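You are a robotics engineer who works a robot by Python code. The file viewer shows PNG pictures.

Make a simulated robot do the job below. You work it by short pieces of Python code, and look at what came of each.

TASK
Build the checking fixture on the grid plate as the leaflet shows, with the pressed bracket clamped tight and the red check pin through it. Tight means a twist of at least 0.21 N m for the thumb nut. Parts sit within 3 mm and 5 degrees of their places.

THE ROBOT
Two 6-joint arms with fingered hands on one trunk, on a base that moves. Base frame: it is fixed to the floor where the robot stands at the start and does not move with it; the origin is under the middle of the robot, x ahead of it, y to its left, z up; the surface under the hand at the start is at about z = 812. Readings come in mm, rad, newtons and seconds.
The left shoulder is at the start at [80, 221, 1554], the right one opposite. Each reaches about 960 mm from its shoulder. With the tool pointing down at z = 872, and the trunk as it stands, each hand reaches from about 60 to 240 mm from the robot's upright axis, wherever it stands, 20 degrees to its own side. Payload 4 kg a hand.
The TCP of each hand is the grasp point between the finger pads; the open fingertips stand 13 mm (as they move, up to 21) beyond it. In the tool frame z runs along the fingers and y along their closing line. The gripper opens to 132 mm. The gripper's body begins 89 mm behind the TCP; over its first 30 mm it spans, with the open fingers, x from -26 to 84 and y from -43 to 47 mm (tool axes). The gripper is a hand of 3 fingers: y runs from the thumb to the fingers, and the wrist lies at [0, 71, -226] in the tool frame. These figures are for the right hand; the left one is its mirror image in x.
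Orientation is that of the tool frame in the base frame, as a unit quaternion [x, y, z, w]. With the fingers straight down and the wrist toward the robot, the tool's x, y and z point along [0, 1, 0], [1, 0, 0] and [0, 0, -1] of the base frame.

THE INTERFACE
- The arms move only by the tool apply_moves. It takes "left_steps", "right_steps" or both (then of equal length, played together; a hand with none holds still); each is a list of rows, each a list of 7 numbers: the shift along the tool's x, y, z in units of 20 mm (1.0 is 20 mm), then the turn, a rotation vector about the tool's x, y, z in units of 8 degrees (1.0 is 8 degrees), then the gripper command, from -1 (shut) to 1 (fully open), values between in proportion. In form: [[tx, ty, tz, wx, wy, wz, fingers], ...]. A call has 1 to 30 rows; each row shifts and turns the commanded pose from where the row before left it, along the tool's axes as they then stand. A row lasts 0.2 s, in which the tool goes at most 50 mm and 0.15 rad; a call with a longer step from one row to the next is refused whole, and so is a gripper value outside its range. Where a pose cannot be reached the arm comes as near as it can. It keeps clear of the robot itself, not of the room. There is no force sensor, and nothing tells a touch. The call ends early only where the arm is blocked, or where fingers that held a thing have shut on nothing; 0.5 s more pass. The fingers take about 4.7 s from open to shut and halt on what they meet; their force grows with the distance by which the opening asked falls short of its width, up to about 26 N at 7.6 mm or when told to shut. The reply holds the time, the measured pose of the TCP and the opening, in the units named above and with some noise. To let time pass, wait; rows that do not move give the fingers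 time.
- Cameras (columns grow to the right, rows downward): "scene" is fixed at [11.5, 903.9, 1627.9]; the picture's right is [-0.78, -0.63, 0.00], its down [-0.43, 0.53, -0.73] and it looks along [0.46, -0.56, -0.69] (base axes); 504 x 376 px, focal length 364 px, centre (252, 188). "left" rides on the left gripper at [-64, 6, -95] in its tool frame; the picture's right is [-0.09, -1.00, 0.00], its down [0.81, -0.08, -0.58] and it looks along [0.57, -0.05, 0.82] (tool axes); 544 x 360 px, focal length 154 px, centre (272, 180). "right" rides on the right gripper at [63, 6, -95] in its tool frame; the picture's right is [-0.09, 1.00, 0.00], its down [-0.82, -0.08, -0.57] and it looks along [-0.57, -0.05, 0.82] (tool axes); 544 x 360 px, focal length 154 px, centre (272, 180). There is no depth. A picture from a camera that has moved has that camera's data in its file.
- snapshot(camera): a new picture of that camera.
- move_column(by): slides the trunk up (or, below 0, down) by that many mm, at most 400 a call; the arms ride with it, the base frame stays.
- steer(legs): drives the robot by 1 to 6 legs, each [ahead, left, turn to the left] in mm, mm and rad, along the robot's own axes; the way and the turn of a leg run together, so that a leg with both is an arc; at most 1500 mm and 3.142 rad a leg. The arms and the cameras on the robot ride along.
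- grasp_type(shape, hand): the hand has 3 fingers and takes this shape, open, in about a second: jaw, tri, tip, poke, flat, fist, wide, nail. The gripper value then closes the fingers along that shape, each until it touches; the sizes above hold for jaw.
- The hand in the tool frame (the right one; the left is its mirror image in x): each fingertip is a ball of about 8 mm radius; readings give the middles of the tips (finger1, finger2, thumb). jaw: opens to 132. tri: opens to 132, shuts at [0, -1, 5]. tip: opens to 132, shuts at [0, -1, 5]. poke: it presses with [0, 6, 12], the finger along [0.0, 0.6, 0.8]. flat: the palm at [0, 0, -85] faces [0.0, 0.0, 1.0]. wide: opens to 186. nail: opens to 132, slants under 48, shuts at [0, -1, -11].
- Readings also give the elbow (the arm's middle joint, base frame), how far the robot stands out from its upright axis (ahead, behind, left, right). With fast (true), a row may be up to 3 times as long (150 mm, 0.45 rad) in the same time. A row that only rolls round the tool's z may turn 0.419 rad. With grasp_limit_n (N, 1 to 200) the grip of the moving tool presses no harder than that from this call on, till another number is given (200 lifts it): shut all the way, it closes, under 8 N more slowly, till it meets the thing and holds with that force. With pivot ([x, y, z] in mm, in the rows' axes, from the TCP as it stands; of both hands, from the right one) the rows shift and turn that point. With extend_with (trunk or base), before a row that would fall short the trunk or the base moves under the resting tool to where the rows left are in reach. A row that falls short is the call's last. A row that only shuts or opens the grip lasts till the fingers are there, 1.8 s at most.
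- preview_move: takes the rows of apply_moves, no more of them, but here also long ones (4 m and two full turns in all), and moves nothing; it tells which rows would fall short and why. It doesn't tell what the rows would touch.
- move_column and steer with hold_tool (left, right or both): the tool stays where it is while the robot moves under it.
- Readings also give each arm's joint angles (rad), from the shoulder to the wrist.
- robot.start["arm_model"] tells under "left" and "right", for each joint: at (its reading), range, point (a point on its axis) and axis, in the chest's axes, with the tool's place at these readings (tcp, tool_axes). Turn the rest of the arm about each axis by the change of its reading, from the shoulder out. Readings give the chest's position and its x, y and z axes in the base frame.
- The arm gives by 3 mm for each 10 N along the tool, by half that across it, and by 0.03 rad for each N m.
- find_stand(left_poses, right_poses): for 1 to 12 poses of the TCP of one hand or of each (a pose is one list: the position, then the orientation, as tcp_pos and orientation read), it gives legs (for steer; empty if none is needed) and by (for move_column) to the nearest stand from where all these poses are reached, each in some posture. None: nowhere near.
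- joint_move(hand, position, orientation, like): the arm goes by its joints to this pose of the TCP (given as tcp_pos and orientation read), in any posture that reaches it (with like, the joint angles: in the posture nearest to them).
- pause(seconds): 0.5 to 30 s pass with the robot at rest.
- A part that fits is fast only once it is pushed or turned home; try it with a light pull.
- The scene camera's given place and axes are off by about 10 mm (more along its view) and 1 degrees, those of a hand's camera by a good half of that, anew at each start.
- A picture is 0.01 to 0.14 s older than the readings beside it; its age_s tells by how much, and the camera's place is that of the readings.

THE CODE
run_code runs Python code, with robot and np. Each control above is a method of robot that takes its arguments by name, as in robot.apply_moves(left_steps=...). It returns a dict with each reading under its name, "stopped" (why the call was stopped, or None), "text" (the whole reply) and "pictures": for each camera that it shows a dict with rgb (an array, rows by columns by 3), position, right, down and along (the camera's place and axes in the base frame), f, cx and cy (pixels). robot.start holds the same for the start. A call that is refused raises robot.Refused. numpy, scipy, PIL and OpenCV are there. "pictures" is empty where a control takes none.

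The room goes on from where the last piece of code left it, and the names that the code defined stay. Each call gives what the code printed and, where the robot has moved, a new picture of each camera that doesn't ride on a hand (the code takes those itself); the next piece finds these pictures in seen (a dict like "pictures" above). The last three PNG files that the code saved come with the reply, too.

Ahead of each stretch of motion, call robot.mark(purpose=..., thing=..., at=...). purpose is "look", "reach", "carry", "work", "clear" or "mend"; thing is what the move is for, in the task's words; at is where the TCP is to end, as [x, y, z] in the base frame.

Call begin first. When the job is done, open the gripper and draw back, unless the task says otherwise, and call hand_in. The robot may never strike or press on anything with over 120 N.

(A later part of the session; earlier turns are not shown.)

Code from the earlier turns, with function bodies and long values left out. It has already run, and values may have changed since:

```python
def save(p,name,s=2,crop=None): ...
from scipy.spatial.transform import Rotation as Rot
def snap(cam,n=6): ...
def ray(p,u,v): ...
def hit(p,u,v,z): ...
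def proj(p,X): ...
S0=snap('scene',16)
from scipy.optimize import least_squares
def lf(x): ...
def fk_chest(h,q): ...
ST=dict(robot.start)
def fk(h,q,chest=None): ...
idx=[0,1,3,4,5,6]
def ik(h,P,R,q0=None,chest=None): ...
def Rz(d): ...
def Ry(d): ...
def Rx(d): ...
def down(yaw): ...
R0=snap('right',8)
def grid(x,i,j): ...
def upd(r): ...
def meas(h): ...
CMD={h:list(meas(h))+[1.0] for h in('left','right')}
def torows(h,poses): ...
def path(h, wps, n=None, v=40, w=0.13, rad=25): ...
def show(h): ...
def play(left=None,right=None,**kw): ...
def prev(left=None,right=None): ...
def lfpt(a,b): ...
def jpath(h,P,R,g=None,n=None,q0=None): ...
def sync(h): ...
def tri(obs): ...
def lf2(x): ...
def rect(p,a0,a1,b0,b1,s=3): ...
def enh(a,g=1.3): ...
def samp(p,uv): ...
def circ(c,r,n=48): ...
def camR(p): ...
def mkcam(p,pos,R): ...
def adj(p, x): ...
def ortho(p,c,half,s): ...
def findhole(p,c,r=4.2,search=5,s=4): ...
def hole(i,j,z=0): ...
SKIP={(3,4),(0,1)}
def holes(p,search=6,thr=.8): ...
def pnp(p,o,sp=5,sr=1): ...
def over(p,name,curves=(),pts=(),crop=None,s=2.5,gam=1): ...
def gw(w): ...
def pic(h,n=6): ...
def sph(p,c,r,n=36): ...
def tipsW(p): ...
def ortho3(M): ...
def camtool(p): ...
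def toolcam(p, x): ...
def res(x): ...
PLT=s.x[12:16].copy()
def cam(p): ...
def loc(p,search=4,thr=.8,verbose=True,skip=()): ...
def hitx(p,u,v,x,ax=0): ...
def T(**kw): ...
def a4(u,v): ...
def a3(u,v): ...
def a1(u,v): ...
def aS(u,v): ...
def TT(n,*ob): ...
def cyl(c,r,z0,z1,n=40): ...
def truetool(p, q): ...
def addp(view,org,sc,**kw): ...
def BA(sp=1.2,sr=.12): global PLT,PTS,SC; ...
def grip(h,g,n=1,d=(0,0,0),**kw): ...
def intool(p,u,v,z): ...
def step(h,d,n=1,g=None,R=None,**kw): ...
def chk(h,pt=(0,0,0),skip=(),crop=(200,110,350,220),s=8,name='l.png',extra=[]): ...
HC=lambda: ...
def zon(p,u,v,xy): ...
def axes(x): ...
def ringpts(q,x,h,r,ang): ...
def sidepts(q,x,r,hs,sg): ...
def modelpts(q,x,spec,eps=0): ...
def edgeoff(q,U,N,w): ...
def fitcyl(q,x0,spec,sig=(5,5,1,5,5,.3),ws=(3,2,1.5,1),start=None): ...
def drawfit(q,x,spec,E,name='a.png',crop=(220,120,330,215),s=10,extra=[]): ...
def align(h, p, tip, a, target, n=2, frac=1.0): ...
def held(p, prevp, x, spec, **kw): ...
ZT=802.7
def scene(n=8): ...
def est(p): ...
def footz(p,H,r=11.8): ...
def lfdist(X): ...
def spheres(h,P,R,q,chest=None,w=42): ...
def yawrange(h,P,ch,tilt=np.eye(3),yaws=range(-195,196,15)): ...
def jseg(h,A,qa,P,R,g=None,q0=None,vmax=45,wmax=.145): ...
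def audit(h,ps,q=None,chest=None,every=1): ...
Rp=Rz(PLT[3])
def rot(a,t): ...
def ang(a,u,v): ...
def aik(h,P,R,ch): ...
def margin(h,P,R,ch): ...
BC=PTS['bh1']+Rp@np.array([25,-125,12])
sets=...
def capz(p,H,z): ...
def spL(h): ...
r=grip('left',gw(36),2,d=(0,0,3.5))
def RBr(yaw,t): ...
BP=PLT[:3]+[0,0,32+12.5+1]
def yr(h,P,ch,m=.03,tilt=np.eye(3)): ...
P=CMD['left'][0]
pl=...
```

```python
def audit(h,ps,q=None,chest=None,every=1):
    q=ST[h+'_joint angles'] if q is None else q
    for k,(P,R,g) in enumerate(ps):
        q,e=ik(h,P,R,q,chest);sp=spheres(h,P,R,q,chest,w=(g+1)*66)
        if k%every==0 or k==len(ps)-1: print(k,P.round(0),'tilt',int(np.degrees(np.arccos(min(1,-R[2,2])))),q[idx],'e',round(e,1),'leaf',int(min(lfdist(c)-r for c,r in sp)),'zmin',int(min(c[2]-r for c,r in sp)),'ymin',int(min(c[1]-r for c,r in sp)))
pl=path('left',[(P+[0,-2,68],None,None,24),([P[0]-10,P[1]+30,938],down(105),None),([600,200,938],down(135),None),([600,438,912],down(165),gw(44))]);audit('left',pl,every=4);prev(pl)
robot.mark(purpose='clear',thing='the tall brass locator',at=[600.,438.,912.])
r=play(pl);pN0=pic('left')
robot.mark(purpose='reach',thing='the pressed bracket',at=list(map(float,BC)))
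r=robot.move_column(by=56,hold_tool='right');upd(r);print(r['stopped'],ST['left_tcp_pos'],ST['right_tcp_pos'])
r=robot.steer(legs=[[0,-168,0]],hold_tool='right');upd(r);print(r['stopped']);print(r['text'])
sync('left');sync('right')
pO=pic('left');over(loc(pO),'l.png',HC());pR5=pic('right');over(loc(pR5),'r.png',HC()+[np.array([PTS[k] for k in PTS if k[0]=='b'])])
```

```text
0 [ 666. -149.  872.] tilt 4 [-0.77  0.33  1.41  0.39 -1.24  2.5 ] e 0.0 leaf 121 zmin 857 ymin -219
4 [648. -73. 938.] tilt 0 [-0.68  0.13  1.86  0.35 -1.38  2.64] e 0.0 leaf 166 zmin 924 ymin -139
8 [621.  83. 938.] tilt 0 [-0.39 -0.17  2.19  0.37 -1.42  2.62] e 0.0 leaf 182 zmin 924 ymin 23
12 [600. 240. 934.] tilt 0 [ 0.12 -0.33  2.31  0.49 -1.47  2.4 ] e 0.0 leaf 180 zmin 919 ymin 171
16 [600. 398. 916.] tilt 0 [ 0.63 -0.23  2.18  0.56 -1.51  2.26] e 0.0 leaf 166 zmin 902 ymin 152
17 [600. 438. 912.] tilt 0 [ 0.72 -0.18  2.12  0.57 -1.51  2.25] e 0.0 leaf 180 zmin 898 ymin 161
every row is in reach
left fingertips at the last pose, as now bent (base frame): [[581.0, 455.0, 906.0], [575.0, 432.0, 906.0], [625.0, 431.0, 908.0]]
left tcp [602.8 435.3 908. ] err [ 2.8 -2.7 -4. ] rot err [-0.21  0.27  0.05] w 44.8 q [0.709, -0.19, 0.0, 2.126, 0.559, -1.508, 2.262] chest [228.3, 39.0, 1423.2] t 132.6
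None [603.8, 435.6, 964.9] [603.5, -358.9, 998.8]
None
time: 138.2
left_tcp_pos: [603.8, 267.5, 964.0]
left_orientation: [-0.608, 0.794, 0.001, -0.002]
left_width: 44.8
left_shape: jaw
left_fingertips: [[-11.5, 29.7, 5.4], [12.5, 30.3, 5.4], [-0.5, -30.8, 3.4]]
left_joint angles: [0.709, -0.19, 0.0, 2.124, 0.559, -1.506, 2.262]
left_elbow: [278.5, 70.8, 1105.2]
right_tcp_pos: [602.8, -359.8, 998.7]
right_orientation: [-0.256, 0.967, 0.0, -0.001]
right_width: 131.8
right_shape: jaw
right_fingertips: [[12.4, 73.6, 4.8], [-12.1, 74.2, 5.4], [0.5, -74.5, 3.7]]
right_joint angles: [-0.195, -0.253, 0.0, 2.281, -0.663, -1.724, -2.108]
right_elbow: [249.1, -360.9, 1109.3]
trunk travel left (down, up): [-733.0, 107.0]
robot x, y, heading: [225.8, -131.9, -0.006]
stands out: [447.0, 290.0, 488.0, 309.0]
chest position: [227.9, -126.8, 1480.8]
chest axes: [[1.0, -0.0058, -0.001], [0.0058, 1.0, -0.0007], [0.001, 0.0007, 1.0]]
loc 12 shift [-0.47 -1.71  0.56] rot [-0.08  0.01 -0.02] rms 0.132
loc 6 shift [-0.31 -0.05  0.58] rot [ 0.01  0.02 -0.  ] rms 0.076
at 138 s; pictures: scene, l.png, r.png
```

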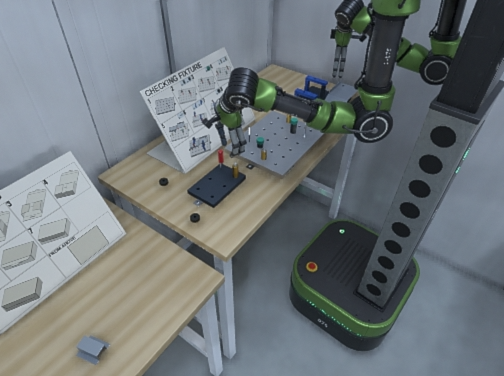

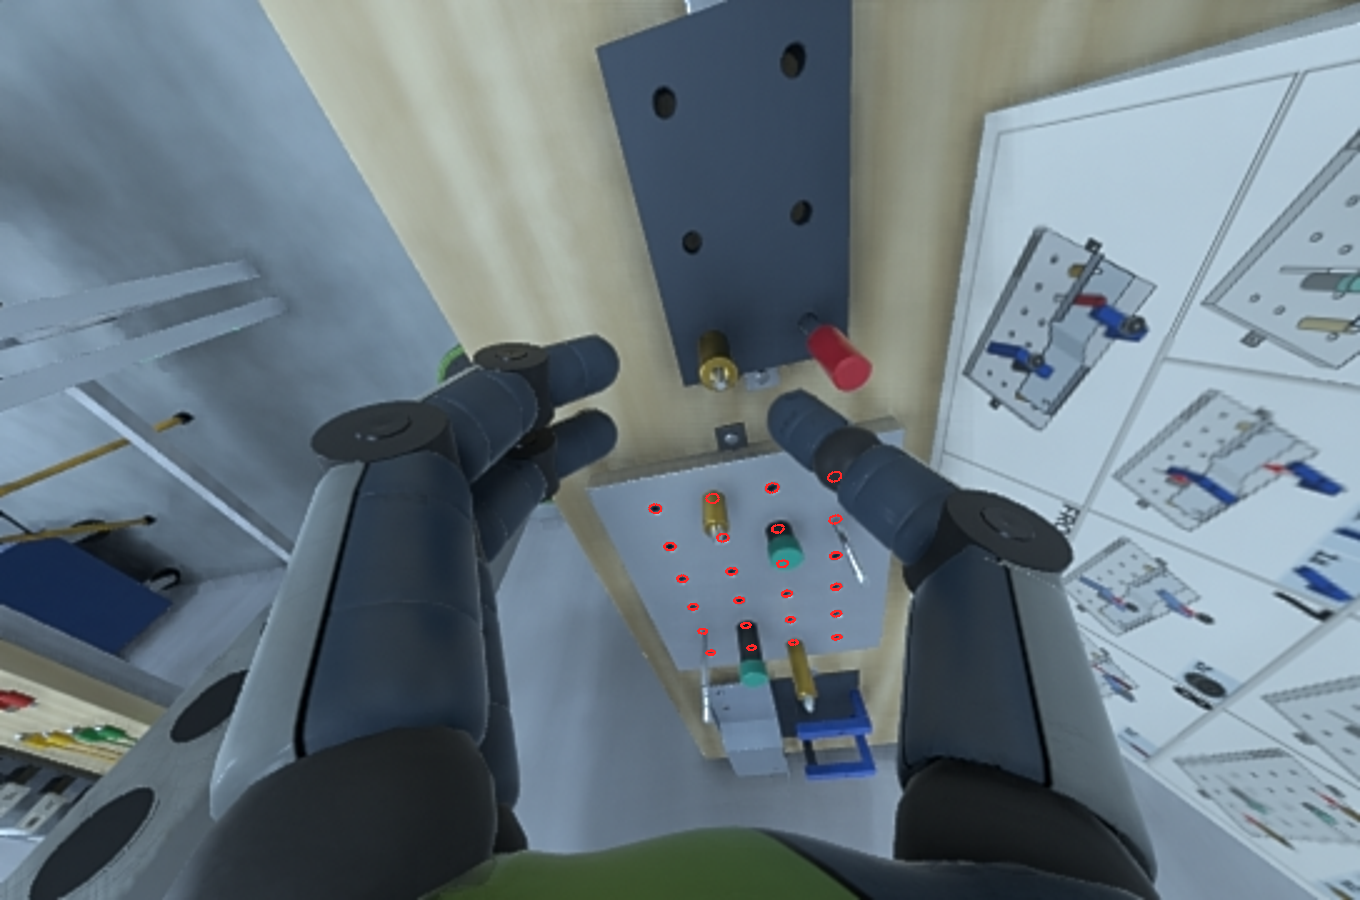

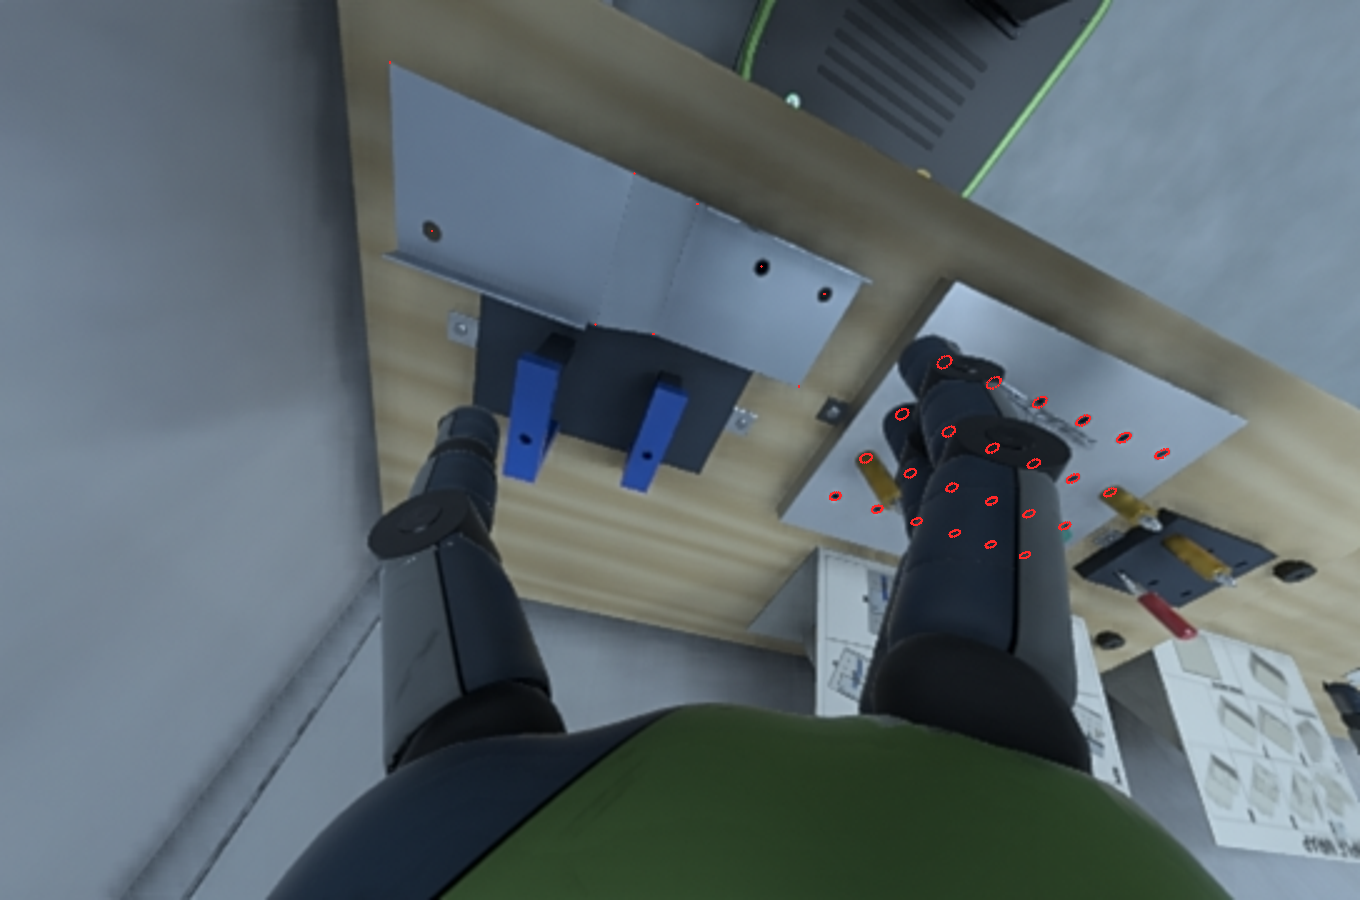

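```python
RB=RBr(180,27);GB=BC+[0,0,.5]+RB@np.array([2,0,-3.5])
Hv=GB+RB@np.array([0,0,-30])
pr=path('right',[(GB+RB@np.array([0,0,-85])+[0,-15,15],RBr(178,24),gw(104)),(Hv,RB,None,25)]);audit('right',pr,every=2);prev(None,pr)
r=play(None,pr);p=pR6=pic('right');q=loc(p);p['loc']=q;p['true']=truetool(p,q);print(p['true'][0],p['tips'])
def line(a,b,n=20): return np.linspace(np.array(a,float),np.array(b,float),n)
BM=[circ([0,0,0],5.2,20),circ([0,-50,0],5.2,20),circ([50,-250,25],5.2,20)]+[line([x,20,0],[x,-105,0],30) for x in(-20,70)]+[line([x,-105,0],[x,-145,25],12) for x in(-20,70)]+[line([x,-145,25],[x,-270,25],30) for x in(-20,70)]+[line([-20,y,z],[70,y,z]) for y,z in((20,0),(-105,0),(-145,25),(-270,25))]
over(q,'r.png',HC()+[PTS['bh1']+b@Rp.T for b in BM]+[sph(q,t,8) for t in p['true'][0]+p['tips']@p['true'][1].T])
```

```text
0 [ 602. -361.  991.] tilt 2 [-0.22 -0.26  2.25 -0.67 -1.66 -2.18] e 0.0 leaf 339 zmin 974 ymin -437
2 [ 600. -362.  975.] tilt 8 [-0.26 -0.29  2.22 -0.66 -1.53 -2.34] e 0.0 leaf 349 zmin 955 ymin -443
4 [ 598. -363.  960.] tilt 13 [-0.29 -0.33  2.19 -0.65 -1.4  -2.51] e 0.0 leaf 343 zmin 938 ymin -449
6 [ 597. -365.  944.] tilt 18 [-0.31 -0.37  2.16 -0.62 -1.27 -2.68] e 0.0 leaf 327 zmin 922 ymin -456
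8 [ 595. -366.  928.] tilt 23 [-0.33 -0.41  2.13 -0.58 -1.14 -2.87] e 0.0 leaf 308 zmin 908 ymin -462
10 [ 596. -373.  886.] tilt 25 [-0.33 -0.41  1.99 -0.62 -1.02 -2.86] e 0.0 leaf 294 zmin 866 ymin -461
11 [ 596. -376.  862.] tilt 26 [-0.33 -0.4   1.91 -0.65 -0.96 -2.83] e 0.0 leaf 288 zmin 843 ymin -460
every row is in reach
right fingertips at the last pose, as now bent (base frame): [[524.0, -395.0, 863.0], [522.0, -373.0, 852.0], [671.0, -373.0, 859.0]]
right tcp [ 596.8 -376.2  861.2] err [ 0.58  0.1  -0.72] rot err [-0.01 -0.04  0.1 ] w 104.3 q [-0.326, -0.412, 0.0, 1.923, -0.653, -0.956, -2.834] chest [226.5, -127.8, 1480.8] t 141.2
no holes
[ 595.47 -374.93  862.96] [[ 11.8  59.5   4.2]
 [-12.2  59.3   5. ]
 [  0.4 -60.9   4.7]]
at 141 s; pictures: scene, r.png
```

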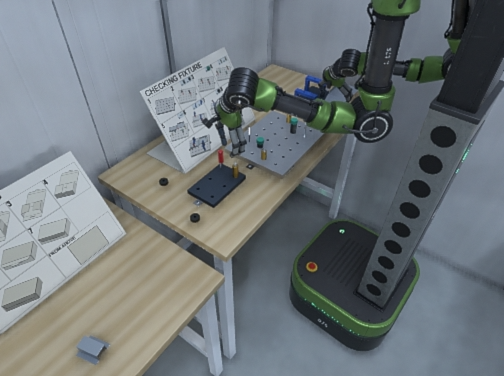

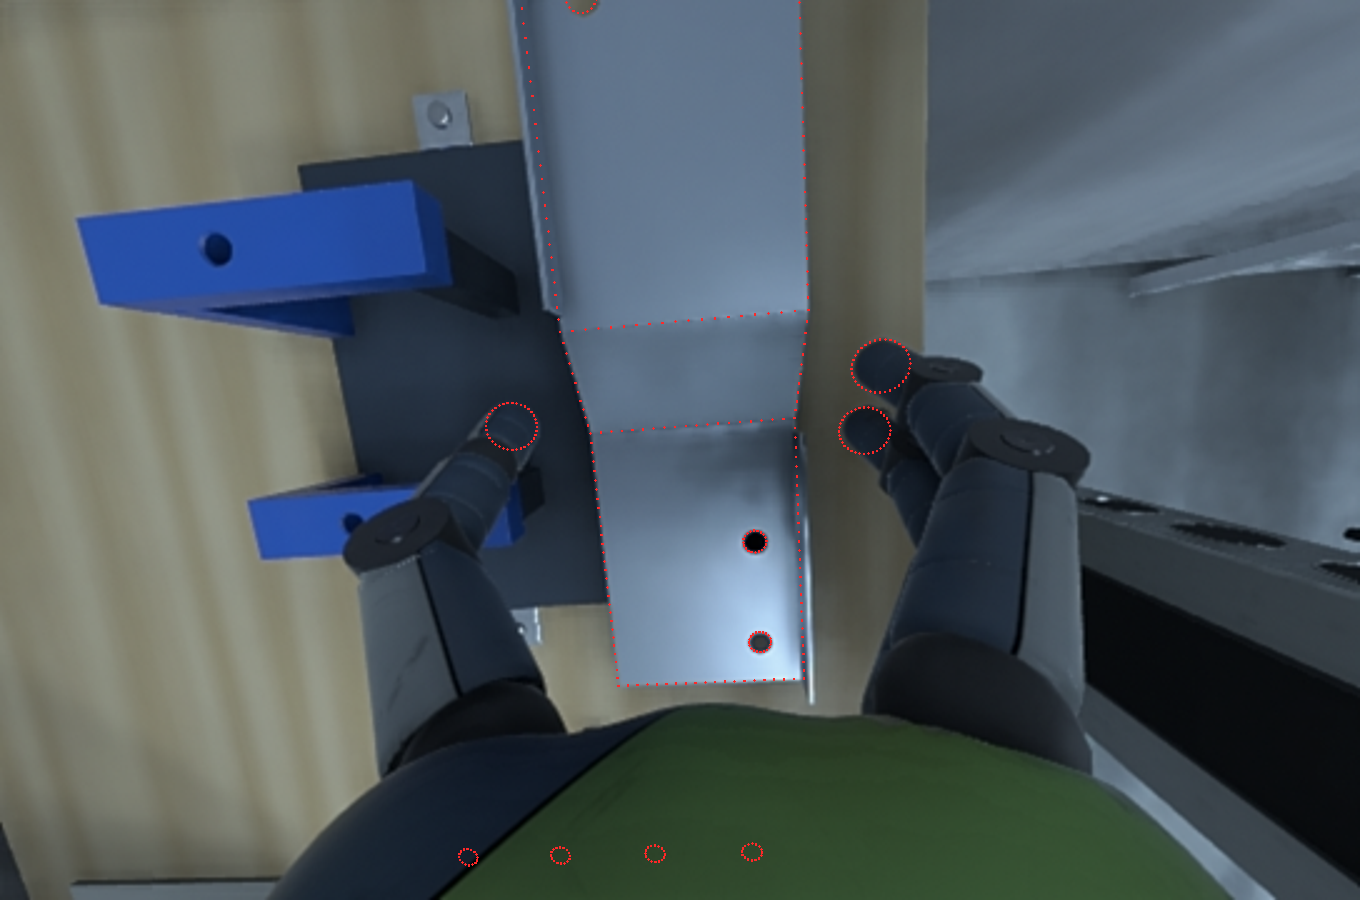

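```python
def fitrigid(cams,models,T0,sig=(5,5,5,3,3,3),ws=(4,3,2,1.5,1),piv=(0,0,0)):
    # cams: list of cameras; models: per camera a list of curves in the part's frame; T0=(origin,R)
    piv=np.array(piv,float)
    def pose(x):
        R=Rot.from_rotvec(np.radians(x[3:])).as_matrix()@T0[1];return T0[0]+T0[1]@piv+x[:3]-R@piv,R
    Ms=[np.vstack(m) for m in models];Ds=[np.vstack([np.gradient(c,axis=0) for c in m]) for m in models];x=np.zeros(6)
    for w in ws:
        o,R=pose(x);dat=[]
        for q,M,D in zip(cams,Ms,Ds):
            U=proj(q,o+M@R.T);Tn=proj(q,o+(M+.05*D)@R.T)-U;Tn/=np.linalg.norm(Tn,axis=1)[:,None];N=Tn[:,::-1]*[1,-1]
            d,g=edgeoff(q,U,N,w);Hh,Ww=q['rgb'].shape[:2];ok=(U[:,0]>2)&(U[:,1]>2)&(U[:,0]<Ww-2)&(U[:,1]<Hh-2)
            if 'vis' in q: ok&=q['vis'](U)
            dat.append((q,M,U+d[:,None]*N,N,np.clip(g/15,0,1)*ok))
        def f(x):
            o,R=pose(x);return np.r_[np.concatenate([W*((proj(q,o+M@R.T)-E)*N).sum(1)/.3 for q,M,E,N,W in dat]),x/np.array(sig)]
        x=least_squares(f,x,loss='cauchy').x
    return pose(x),[E[W>.3] for q,M,E,N,W in dat]
def eul(R): return np.degrees(Rot.from_matrix(R).as_rotvec())
TB,_=fitrigid([q],[BM],(PTS['bh1'],Rp),piv=(25,-125,12.5),ws=(2,1.5,1));P,R=p['true'];cB=R.T@(TB[0]+TB[1]@np.array([25,-125,12.5])-P);print(TB[0],eul(TB[1]),cB)
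r=step('right',RB@(cB-np.array([-2,-.7,2.6])),4);p=pR7=pic('right');q=est(p);P,R=p['true']
TB,E=fitrigid([q],[BM],TB,piv=(25,-125,12.5));cB=R.T@(TB[0]+TB[1]@np.array([25,-125,12.5])-P);print(TB[0],eul(TB[1]),cB)
over(q,'r.png',[TB[0]+b@TB[1].T for b in BM]+[sph(q,t,8) for t in P+p['tips']@R.T])
```

```text
[ 563.24 -266.77  819.75] [-0.94  0.99  4.26] [-0.21 -1.17 32.6 ]
right tcp [ 597.7 -391.2  837.1] err [-0.03  0.24  1.1 ] rot err [ 0.09 -0.13  0.04] w 104.4 q [-0.258, -0.405, 0.0, 1.845, -0.651, -0.857, -2.845] chest [226.5, -127.8, 1480.8] t 142.3
[ 564.39 -267.77  819.2 ] [-1.72  2.91  4.27] [-1.6  -1.62  3.02]
at 142 s; pictures: scene, r.png
```

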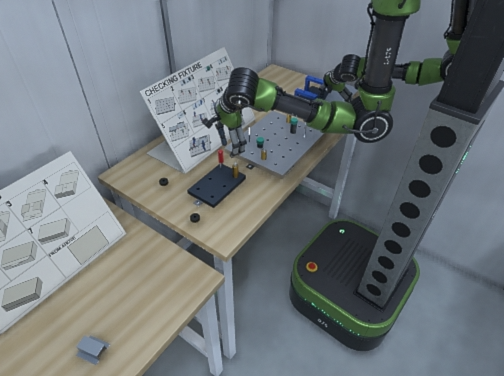

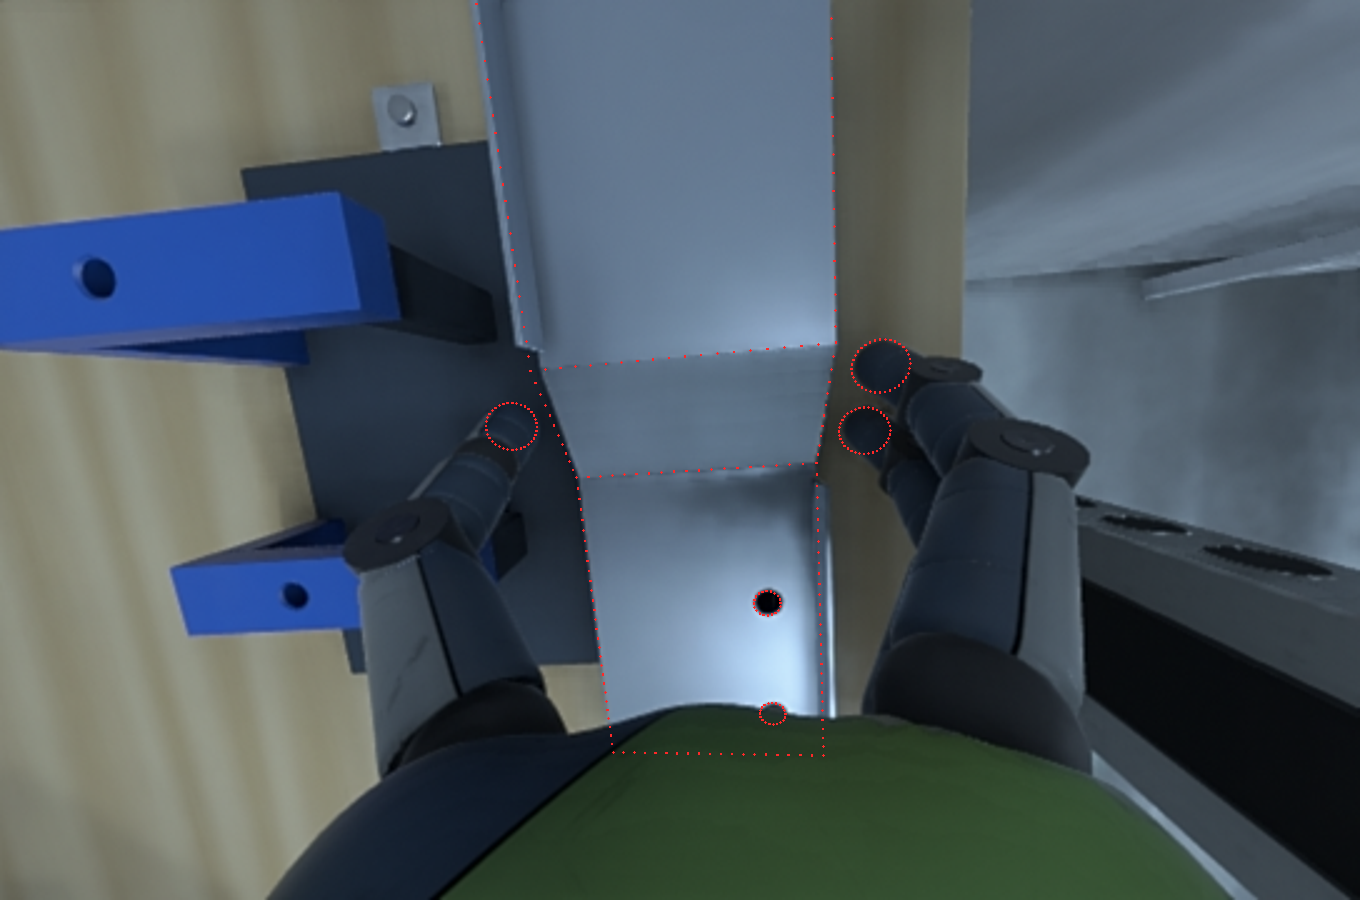

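```python
BM=[circ([0,0,0],5.2,20),circ([0,-50,0],5.2,20),circ([50,-250,25],5.2,20),line([70,20,0],[70,-105,0],30),line([-20,-145,25],[-20,-270,25],30)]+[line([x,-107,1.25],[x,-143,23.75],12) for x in(-20,70)]+[line([-15,y,z],[65,y,z]) for y,z in((20,0),(-105,0),(-145,25),(-270,25))]
q['vis']=lambda U:U[:,1]<278
for sg in(.1,3):
    TB,E=fitrigid([q],[BM],(PTS['bh1'],Rp),piv=(25,-125,12.5),sig=(5,5,5,sg,sg,1));cB=R.T@(TB[0]+TB[1]@np.array([25,-125,12.5])-P);print(TB[0],eul(TB[1]),cB)
over(q,'r.png',[TB[0]+b@TB[1].T for b in BM]+[sph(q,t,8) for t in P+p['tips']@R.T],crop=(170,90,400,290),s=5,gam=.7)
```

```text
[ 564.03 -267.18  818.67] [0.14 0.03 4.02] [-3.04 -0.05  5.68]
[ 564.2  -267.06  819.38] [0.26 0.66 3.94] [-3.02 -0.19  5.55]
at 142 s; pictures: r.png
```

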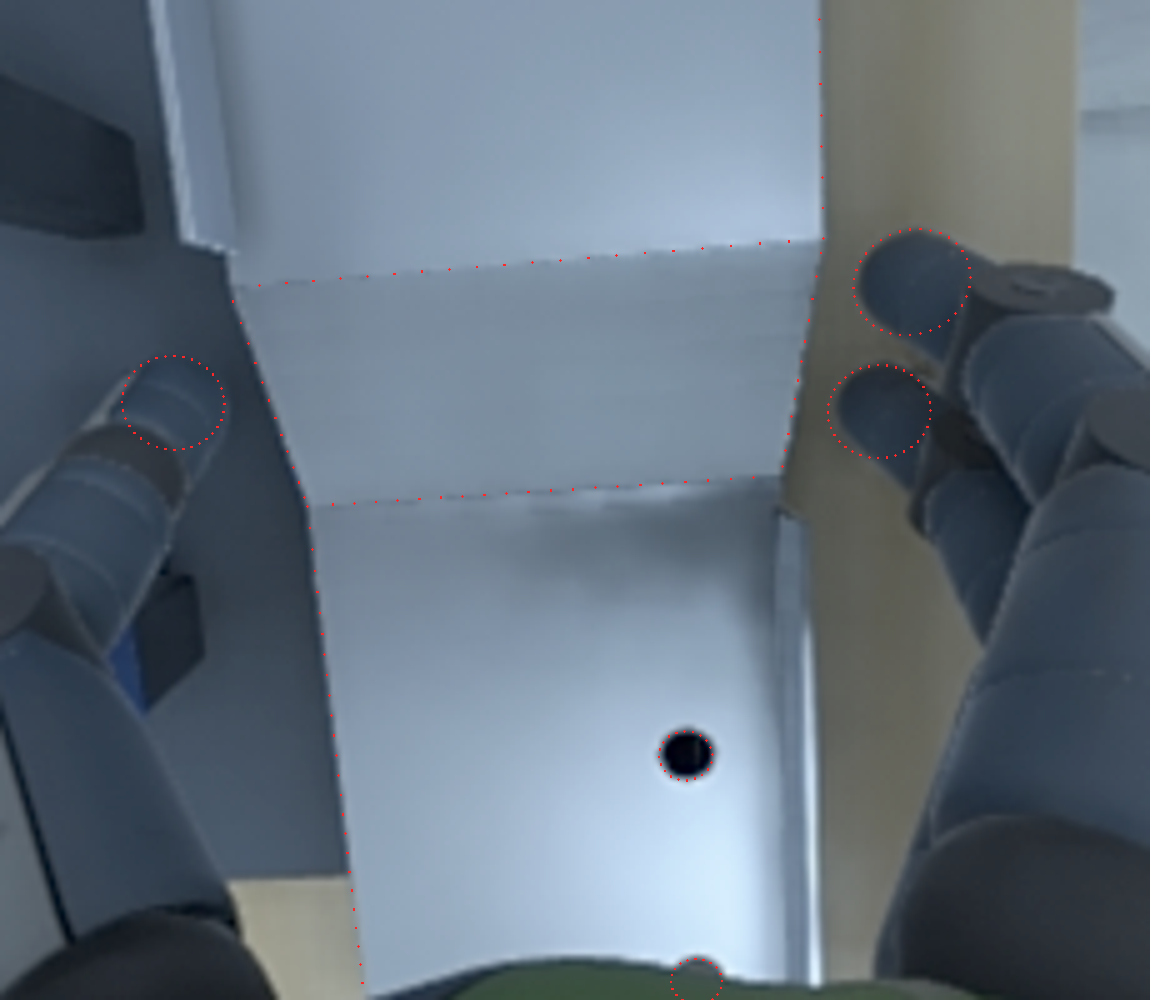

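```python
r=step('right',RB@np.array([-1,.5,3]),1);r=grip('right',-1,2,grasp_limit_n=18)
p=pR8=pic('right');q=est(p);P,R=p['true'];q['vis']=lambda U:U[:,1]<278;print(p['tips'])
TB,E=fitrigid([q],[BM],(PTS['bh1'],Rp),piv=(25,-125,12.5));cB=R.T@(TB[0]+TB[1]@np.array([25,-125,12.5])-P);print(TB[0],eul(TB[1]),cB)
over(q,'r.png',[TB[0]+b@TB[1].T for b in BM],crop=(170,90,400,290),s=5,gam=.7)
```

```text
right tcp [ 597.6 -391.   833.9] err [0.34 0.95 1.03] rot err [ 0.09 -0.13  0.04] w 104.4 q [-0.255, -0.405, 0.0, 1.833, -0.654, -0.846, -2.84] chest [226.5, -127.8, 1480.8] t 142.9
right tcp [ 598.  -389.9  836.6] err [0.74 2.05 3.73] rot err [ 0.1  -0.41  0.27] w 38.6 q [-0.258, -0.407, 0.0, 1.84, -0.658, -0.845, -2.836] chest [226.2, -127.3, 1480.9] t 144.7
[[ 11.8  23.    3.4]
 [-12.1  22.9   2.2]
 [ -0.2 -24.    1.3]]
[ 561.64 -267.35  828.29] [2.42 3.21 4.52] [-0.35  0.87  2.63]
at 145 s; pictures: scene, r.png
```

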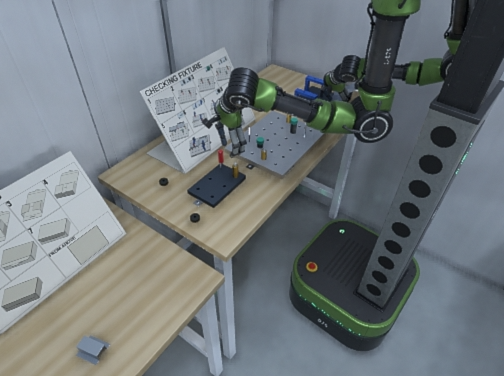

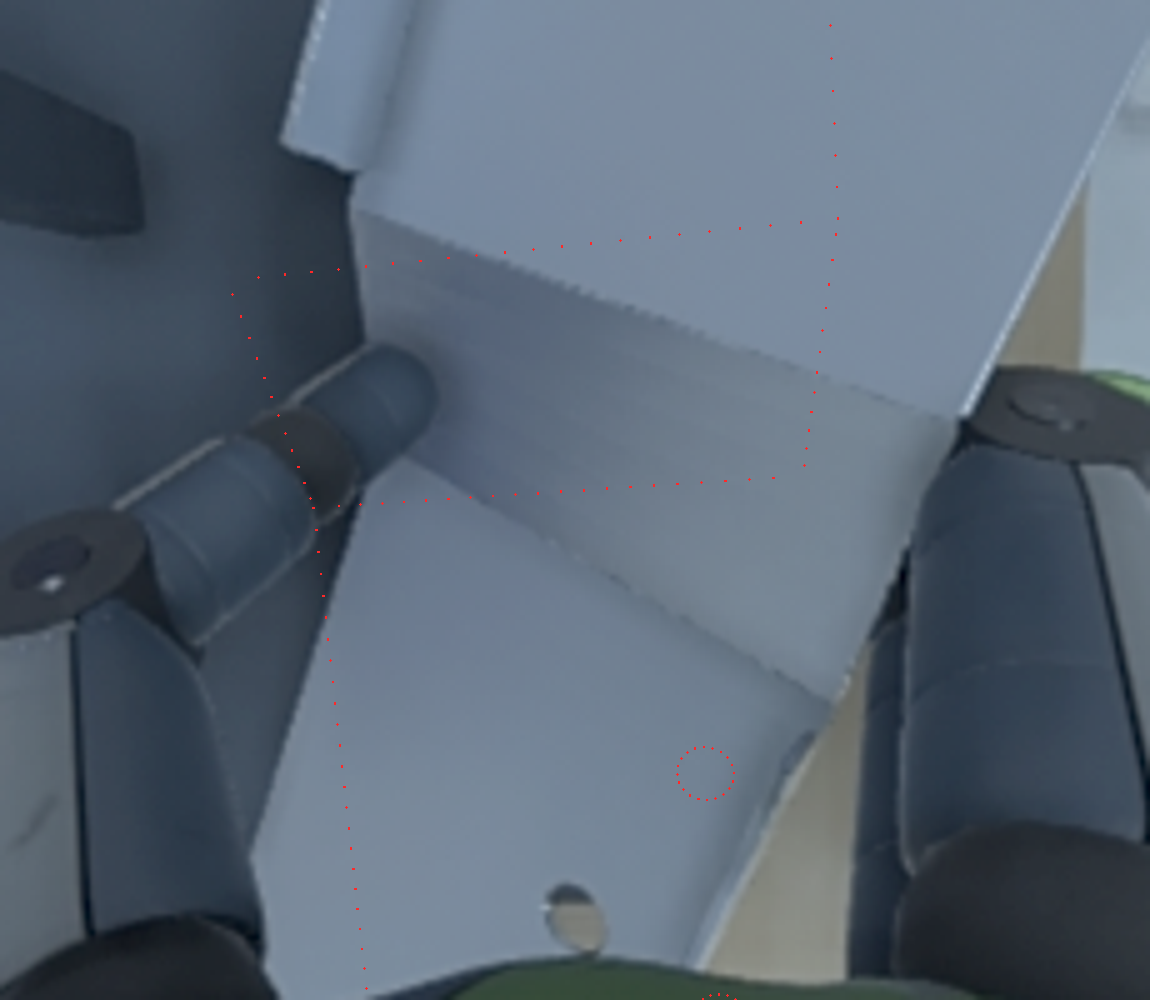

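```python
p=pR9=pic('right');over(p,'r.png',gam=.7);S=scene();over(S,'a.png',crop=(280,55,380,135),s=12,gam=.8);pl_=pic('left');over(pl_,'b.png',crop=(260,250,370,325),s=11,gam=.8)
```

```text
at 145 s; pictures: r.png, a.png, b.png
```

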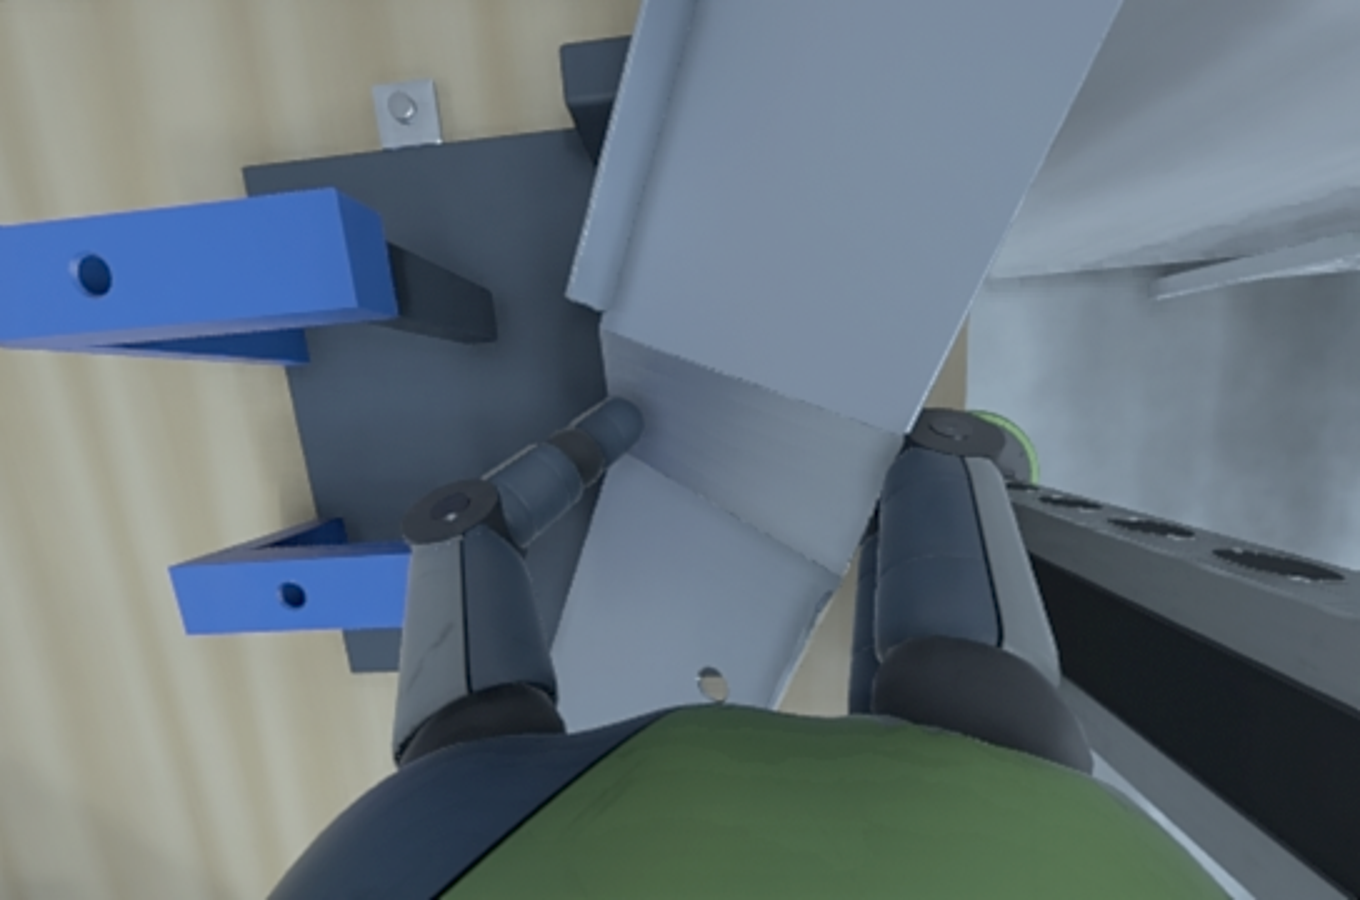

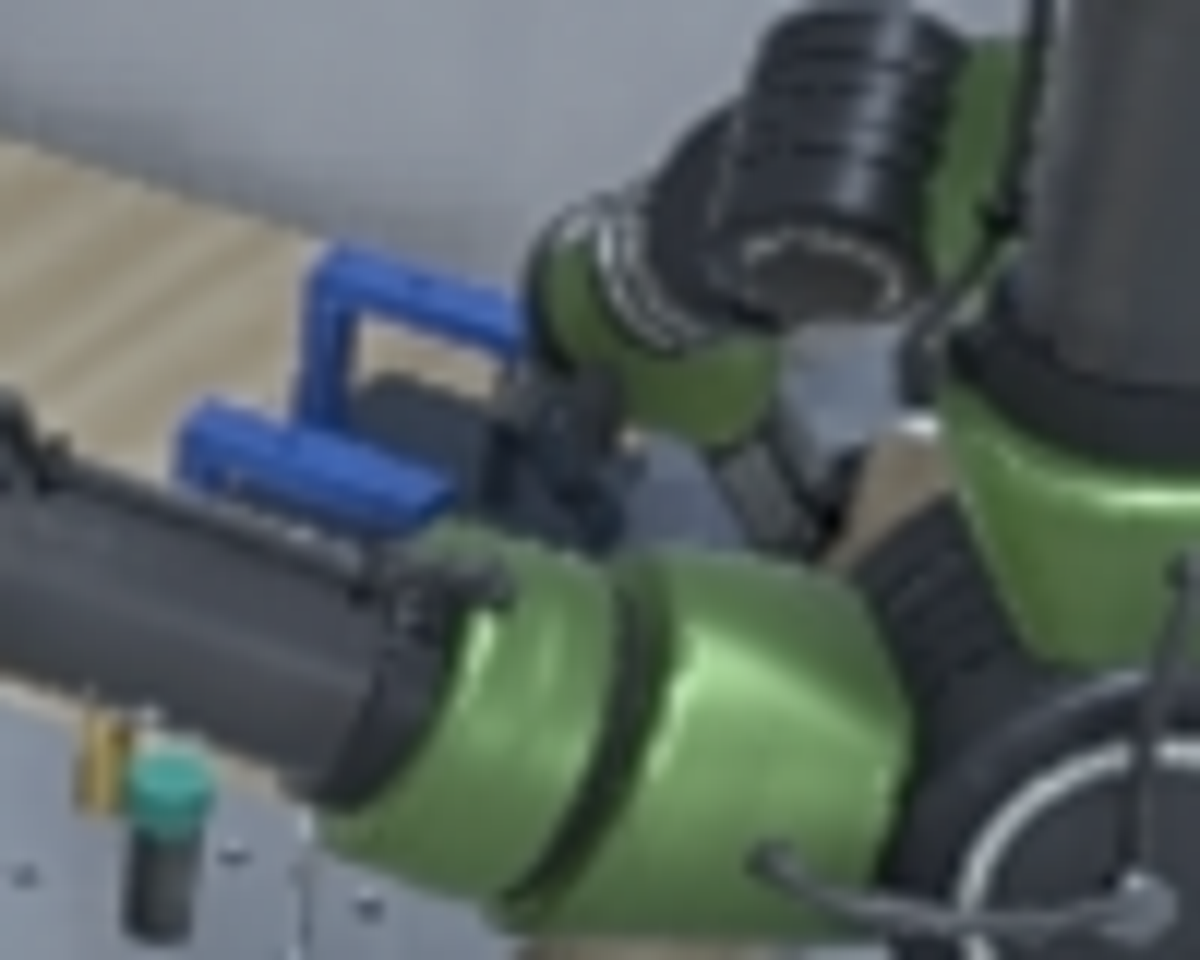

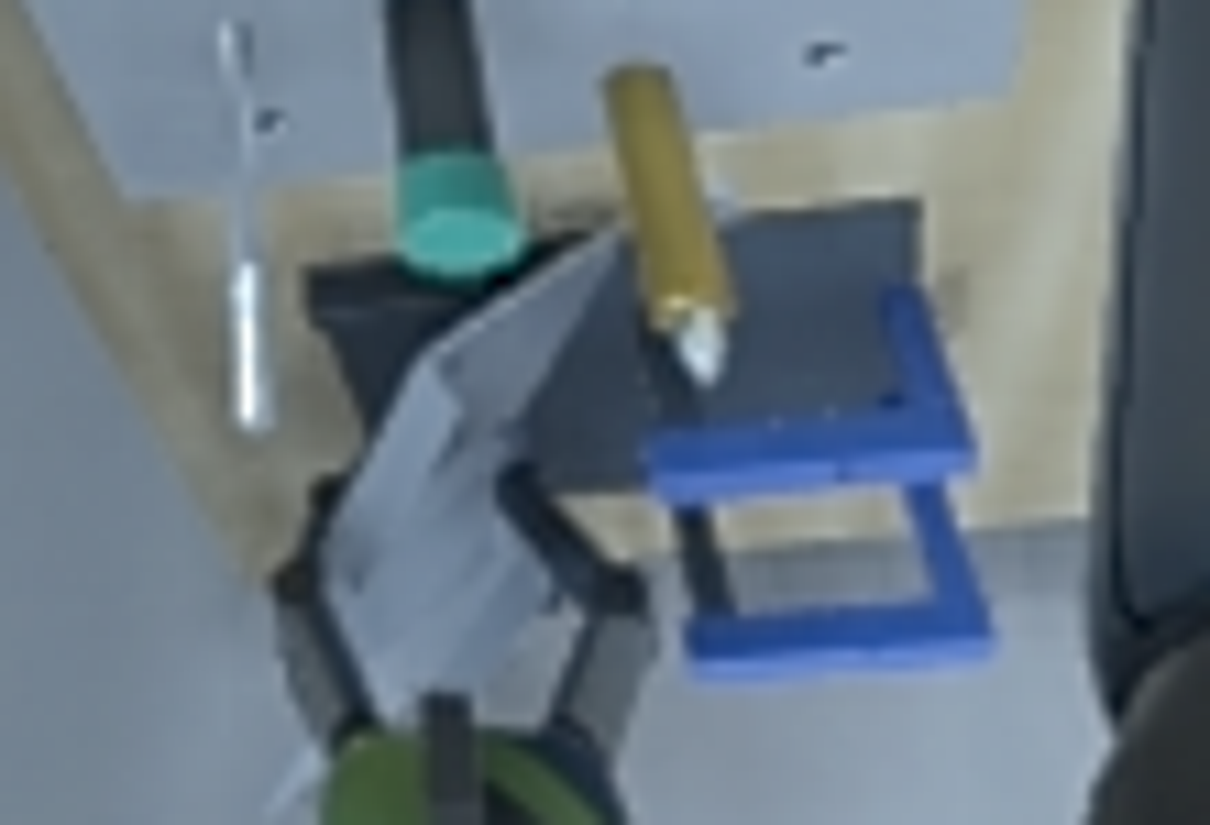

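```python
q=est(pR9);P,R=pR9['true'];q['vis']=lambda U:U[:,1]<278
ob=[([70,-145,25],(603,328)),([-20,-145,25],(903,433)),([70,-105,0],(622,455)),([-20,-105,0],(840,574)),([0,-50,0],(713,684))]
def pose6(x): return x[:3],Rot.from_rotvec(x[3:]).as_matrix()
s_=least_squares(lambda x:np.concatenate([proj(q,x[:3]+pose6(x)[1]@np.array(a_))-np.array(u)/2.5 for a_,u in ob]),np.r_[PTS['bh1']+[0,0,40],0,.5,0]);T1=pose6(s_.x);print(s_.fun)
T1,E=fitrigid([q],[BM],T1,piv=(25,-125,12.5),ws=(2,1.5,1));print(T1[0],eul(T1[1]))
for n,v in dict(LF=(70,20,0),LN=(-20,20,0),k1F=(70,-105,0),k2F=(70,-145,25),RF=(70,-270,25),RN=(-20,-270,25),C=(25,-125,12.5),mN=(-20,-125,12.5),mF=(70,-125,12.5)).items():
    X=T1[0]+T1[1]@np.array(v);print(n,X,'was',PTS['bh1']+Rp@np.array(v),'tool',R.T@(X-P))
print('bar',hit(q,560/2.5,45/2.5,841.5),hit(q,566/2.5,98/2.5,841.5),'edge',hit(q,967/2.5,400/2.5,ZT))
ql=loc(pl_);print(hit(ql,260+305/11,250+270/11,804),hit(ql,260+310/11,250+320/11,816.5))
over(q,'r.png',[T1[0]+b@T1[1].T for b in BM],gam=.7)
```

```text
[ 0.58  1.39 -0.51  0.05 -1.34 -2.45  1.1   0.09  0.04  0.42]
[ 607.43 -256.94  844.08] [  1.83  31.33 -20.47]
LF [ 669.83 -260.85  806.8 ] was [ 632.15 -241.96  818.66] tool [-123.55  -80.91  -28.24]
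LN [ 598.36 -231.7   853.07] was [ 542.36 -248.1   818.66] tool [-133.07  -12.1   -85.46]
k1F [ 627.24 -378.1   814.87] was [ 640.67 -366.67  818.66] tool [-17.98 -30.08  15.31]
k2F [ 626.19 -418.71  838.83] was [ 643.39 -406.58  843.66] tool [ 28.93 -26.32  12.03]
RF [ 583.6  -535.95  846.9 ] was [ 651.91 -531.29  843.66] tool [134.5   24.51  55.59]
RN [ 512.12 -506.8   893.18] was [ 562.12 -537.42  843.66] tool [124.97  93.32  -1.64]
C [ 590.98 -383.83  849.99] was [ 597.13 -389.69  831.16] tool [  0.71   6.2  -14.94]
mN [ 555.24 -369.25  873.12] was [ 552.24 -392.76  831.16] tool [ -4.05  40.61 -43.55]
mF [ 626.72 -398.4   826.85] was [ 642.03 -386.63  831.16] tool [  5.47 -28.2   13.67]
bar [ 633.24 -493.63  841.5 ] [ 632.23 -480.58  841.5 ] edge [ 489.23 -394.84  802.7 ]
loc 11 shift [-0.23 -1.66  0.81] rot [-0.04 -0.01  0.04] rms 0.094
[ 562.21 -282.73  804.  ] [ 562.08 -289.05  816.5 ]
at 145 s; pictures: r.png
```

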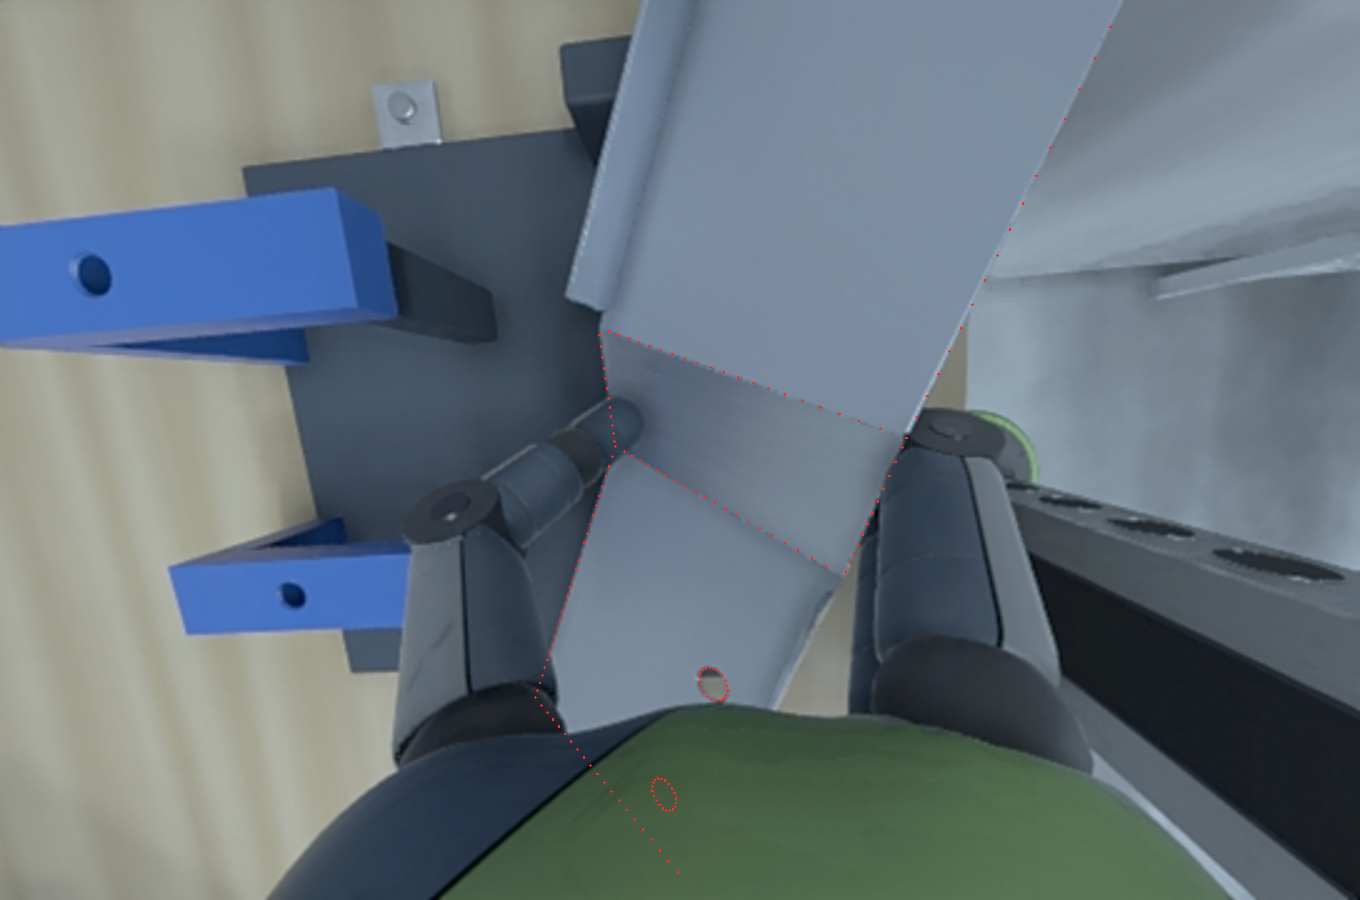

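```python
robot.mark(purpose='mend',thing='let the pressed bracket down on its stand',at=list(map(float,CMD['right'][0])))
P,R,_=CMD['right']
r=play(None,[(P,R,gw(w)) for w in(46,54,62,70,78)]);p=pic('right');over(p,'a.png',gam=.7,s=2);print(p['tips'])
```

```text
right tcp [ 597.2 -392.1  833.3] err [-0.06 -0.15  0.43] rot err [ 0.07 -0.11  0.12] w 78.5 q [-0.257, -0.405, 0.0, 1.834, -0.656, -0.846, -2.838] chest [226.5, -127.9, 1480.8] t 148.0
[[ 12.6  49.1   4.6]
 [-12.6  47.3   5.5]
 [ -0.2 -47.7   3.3]]
at 148 s; pictures: scene, a.png
```

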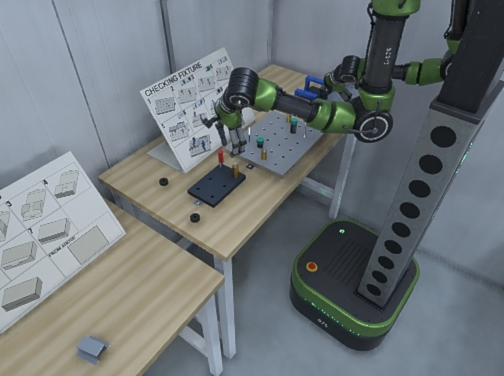

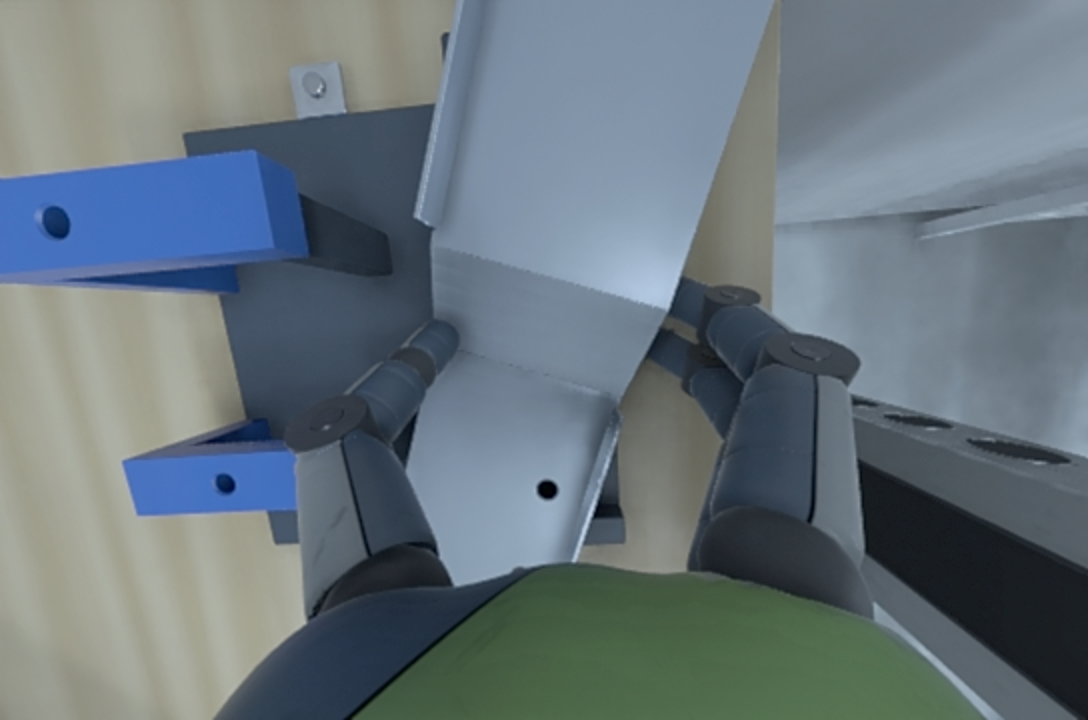

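```python
def bfit(p,T0,ob=None,sc=2.,**kw):
    q=p['loc'];q['vis']=lambda U:U[:,1]<278;P,R=p['true']
    if ob:
        s_=least_squares(lambda x:np.concatenate([proj(q,x[:3]+pose6(x)[1]@np.array(a_))-np.array(u)/sc for a_,u in ob]),np.r_[T0[0],np.radians(eul(T0[1]))]);T0=pose6(s_.x)
    T1,E=fitrigid([q],[BM],T0,piv=(25,-125,12.5),**kw)
    print('bracket',T1[0],eul(T1[1]),{n:(R.T@(T1[0]+T1[1]@np.array(v)-P)).round(1).tolist() for n,v in dict(C=(25,-125,12.5),mN=(-20,-125,12.5),mF=(70,-125,12.5)).items()});return T1
est(p);T2=bfit(p,T1,[([70,-145,25],(432,246)),([-20,-145,25],(667,312)),([-20,-105,0],(616,400)),([0,-50,0],(547,490))])
r=play(None,[(P,R,gw(w)) for w in(86,94,102,112)]);p=pRa=pic('right');est(p);print(p['tips'])
c=T2[0]+T2[1]@np.array([70,-125,12.5]);Rg=Rz(eul(T2[1])[2]);c[2]=831.2
T3=bfit(p,(c-Rg@np.array([70,-125,12.5]),Rg),ws=(8,6,4,3,2,1));over(p['loc'],'a.png',[T3[0]+b@T3[1].T for b in BM],gam=.7,s=2)
```

```text
bracket [ 613.32 -267.75  819.84] [  0.5    1.62 -16.32] {'C': [2.4, -6.2, 3.6], 'mN': [-10.9, 36.0, -4.6], 'mF': [15.7, -48.4, 11.8]}
right tcp [ 597.3 -392.   833.4] err [ 0.04 -0.05  0.53] rot err [ 0.07 -0.11  0.12] w 112.5 q [-0.257, -0.405, 0.0, 1.834, -0.654, -0.846, -2.838] chest [226.5, -127.8, 1480.8] t 149.8
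[[ 12.3  64.3   5.2]
 [-12.3  63.3   5.5]
 [ -0.2 -65.4   3.9]]
bracket [ 613.28 -267.82  819.27] [  0.63  -0.03 -16.16] {'C': [2.2, -6.1, 4.3], 'mN': [-11.6, 36.1, -2.8], 'mF': [16.0, -48.4, 11.3]}
at 150 s; pictures: scene, a.png
```

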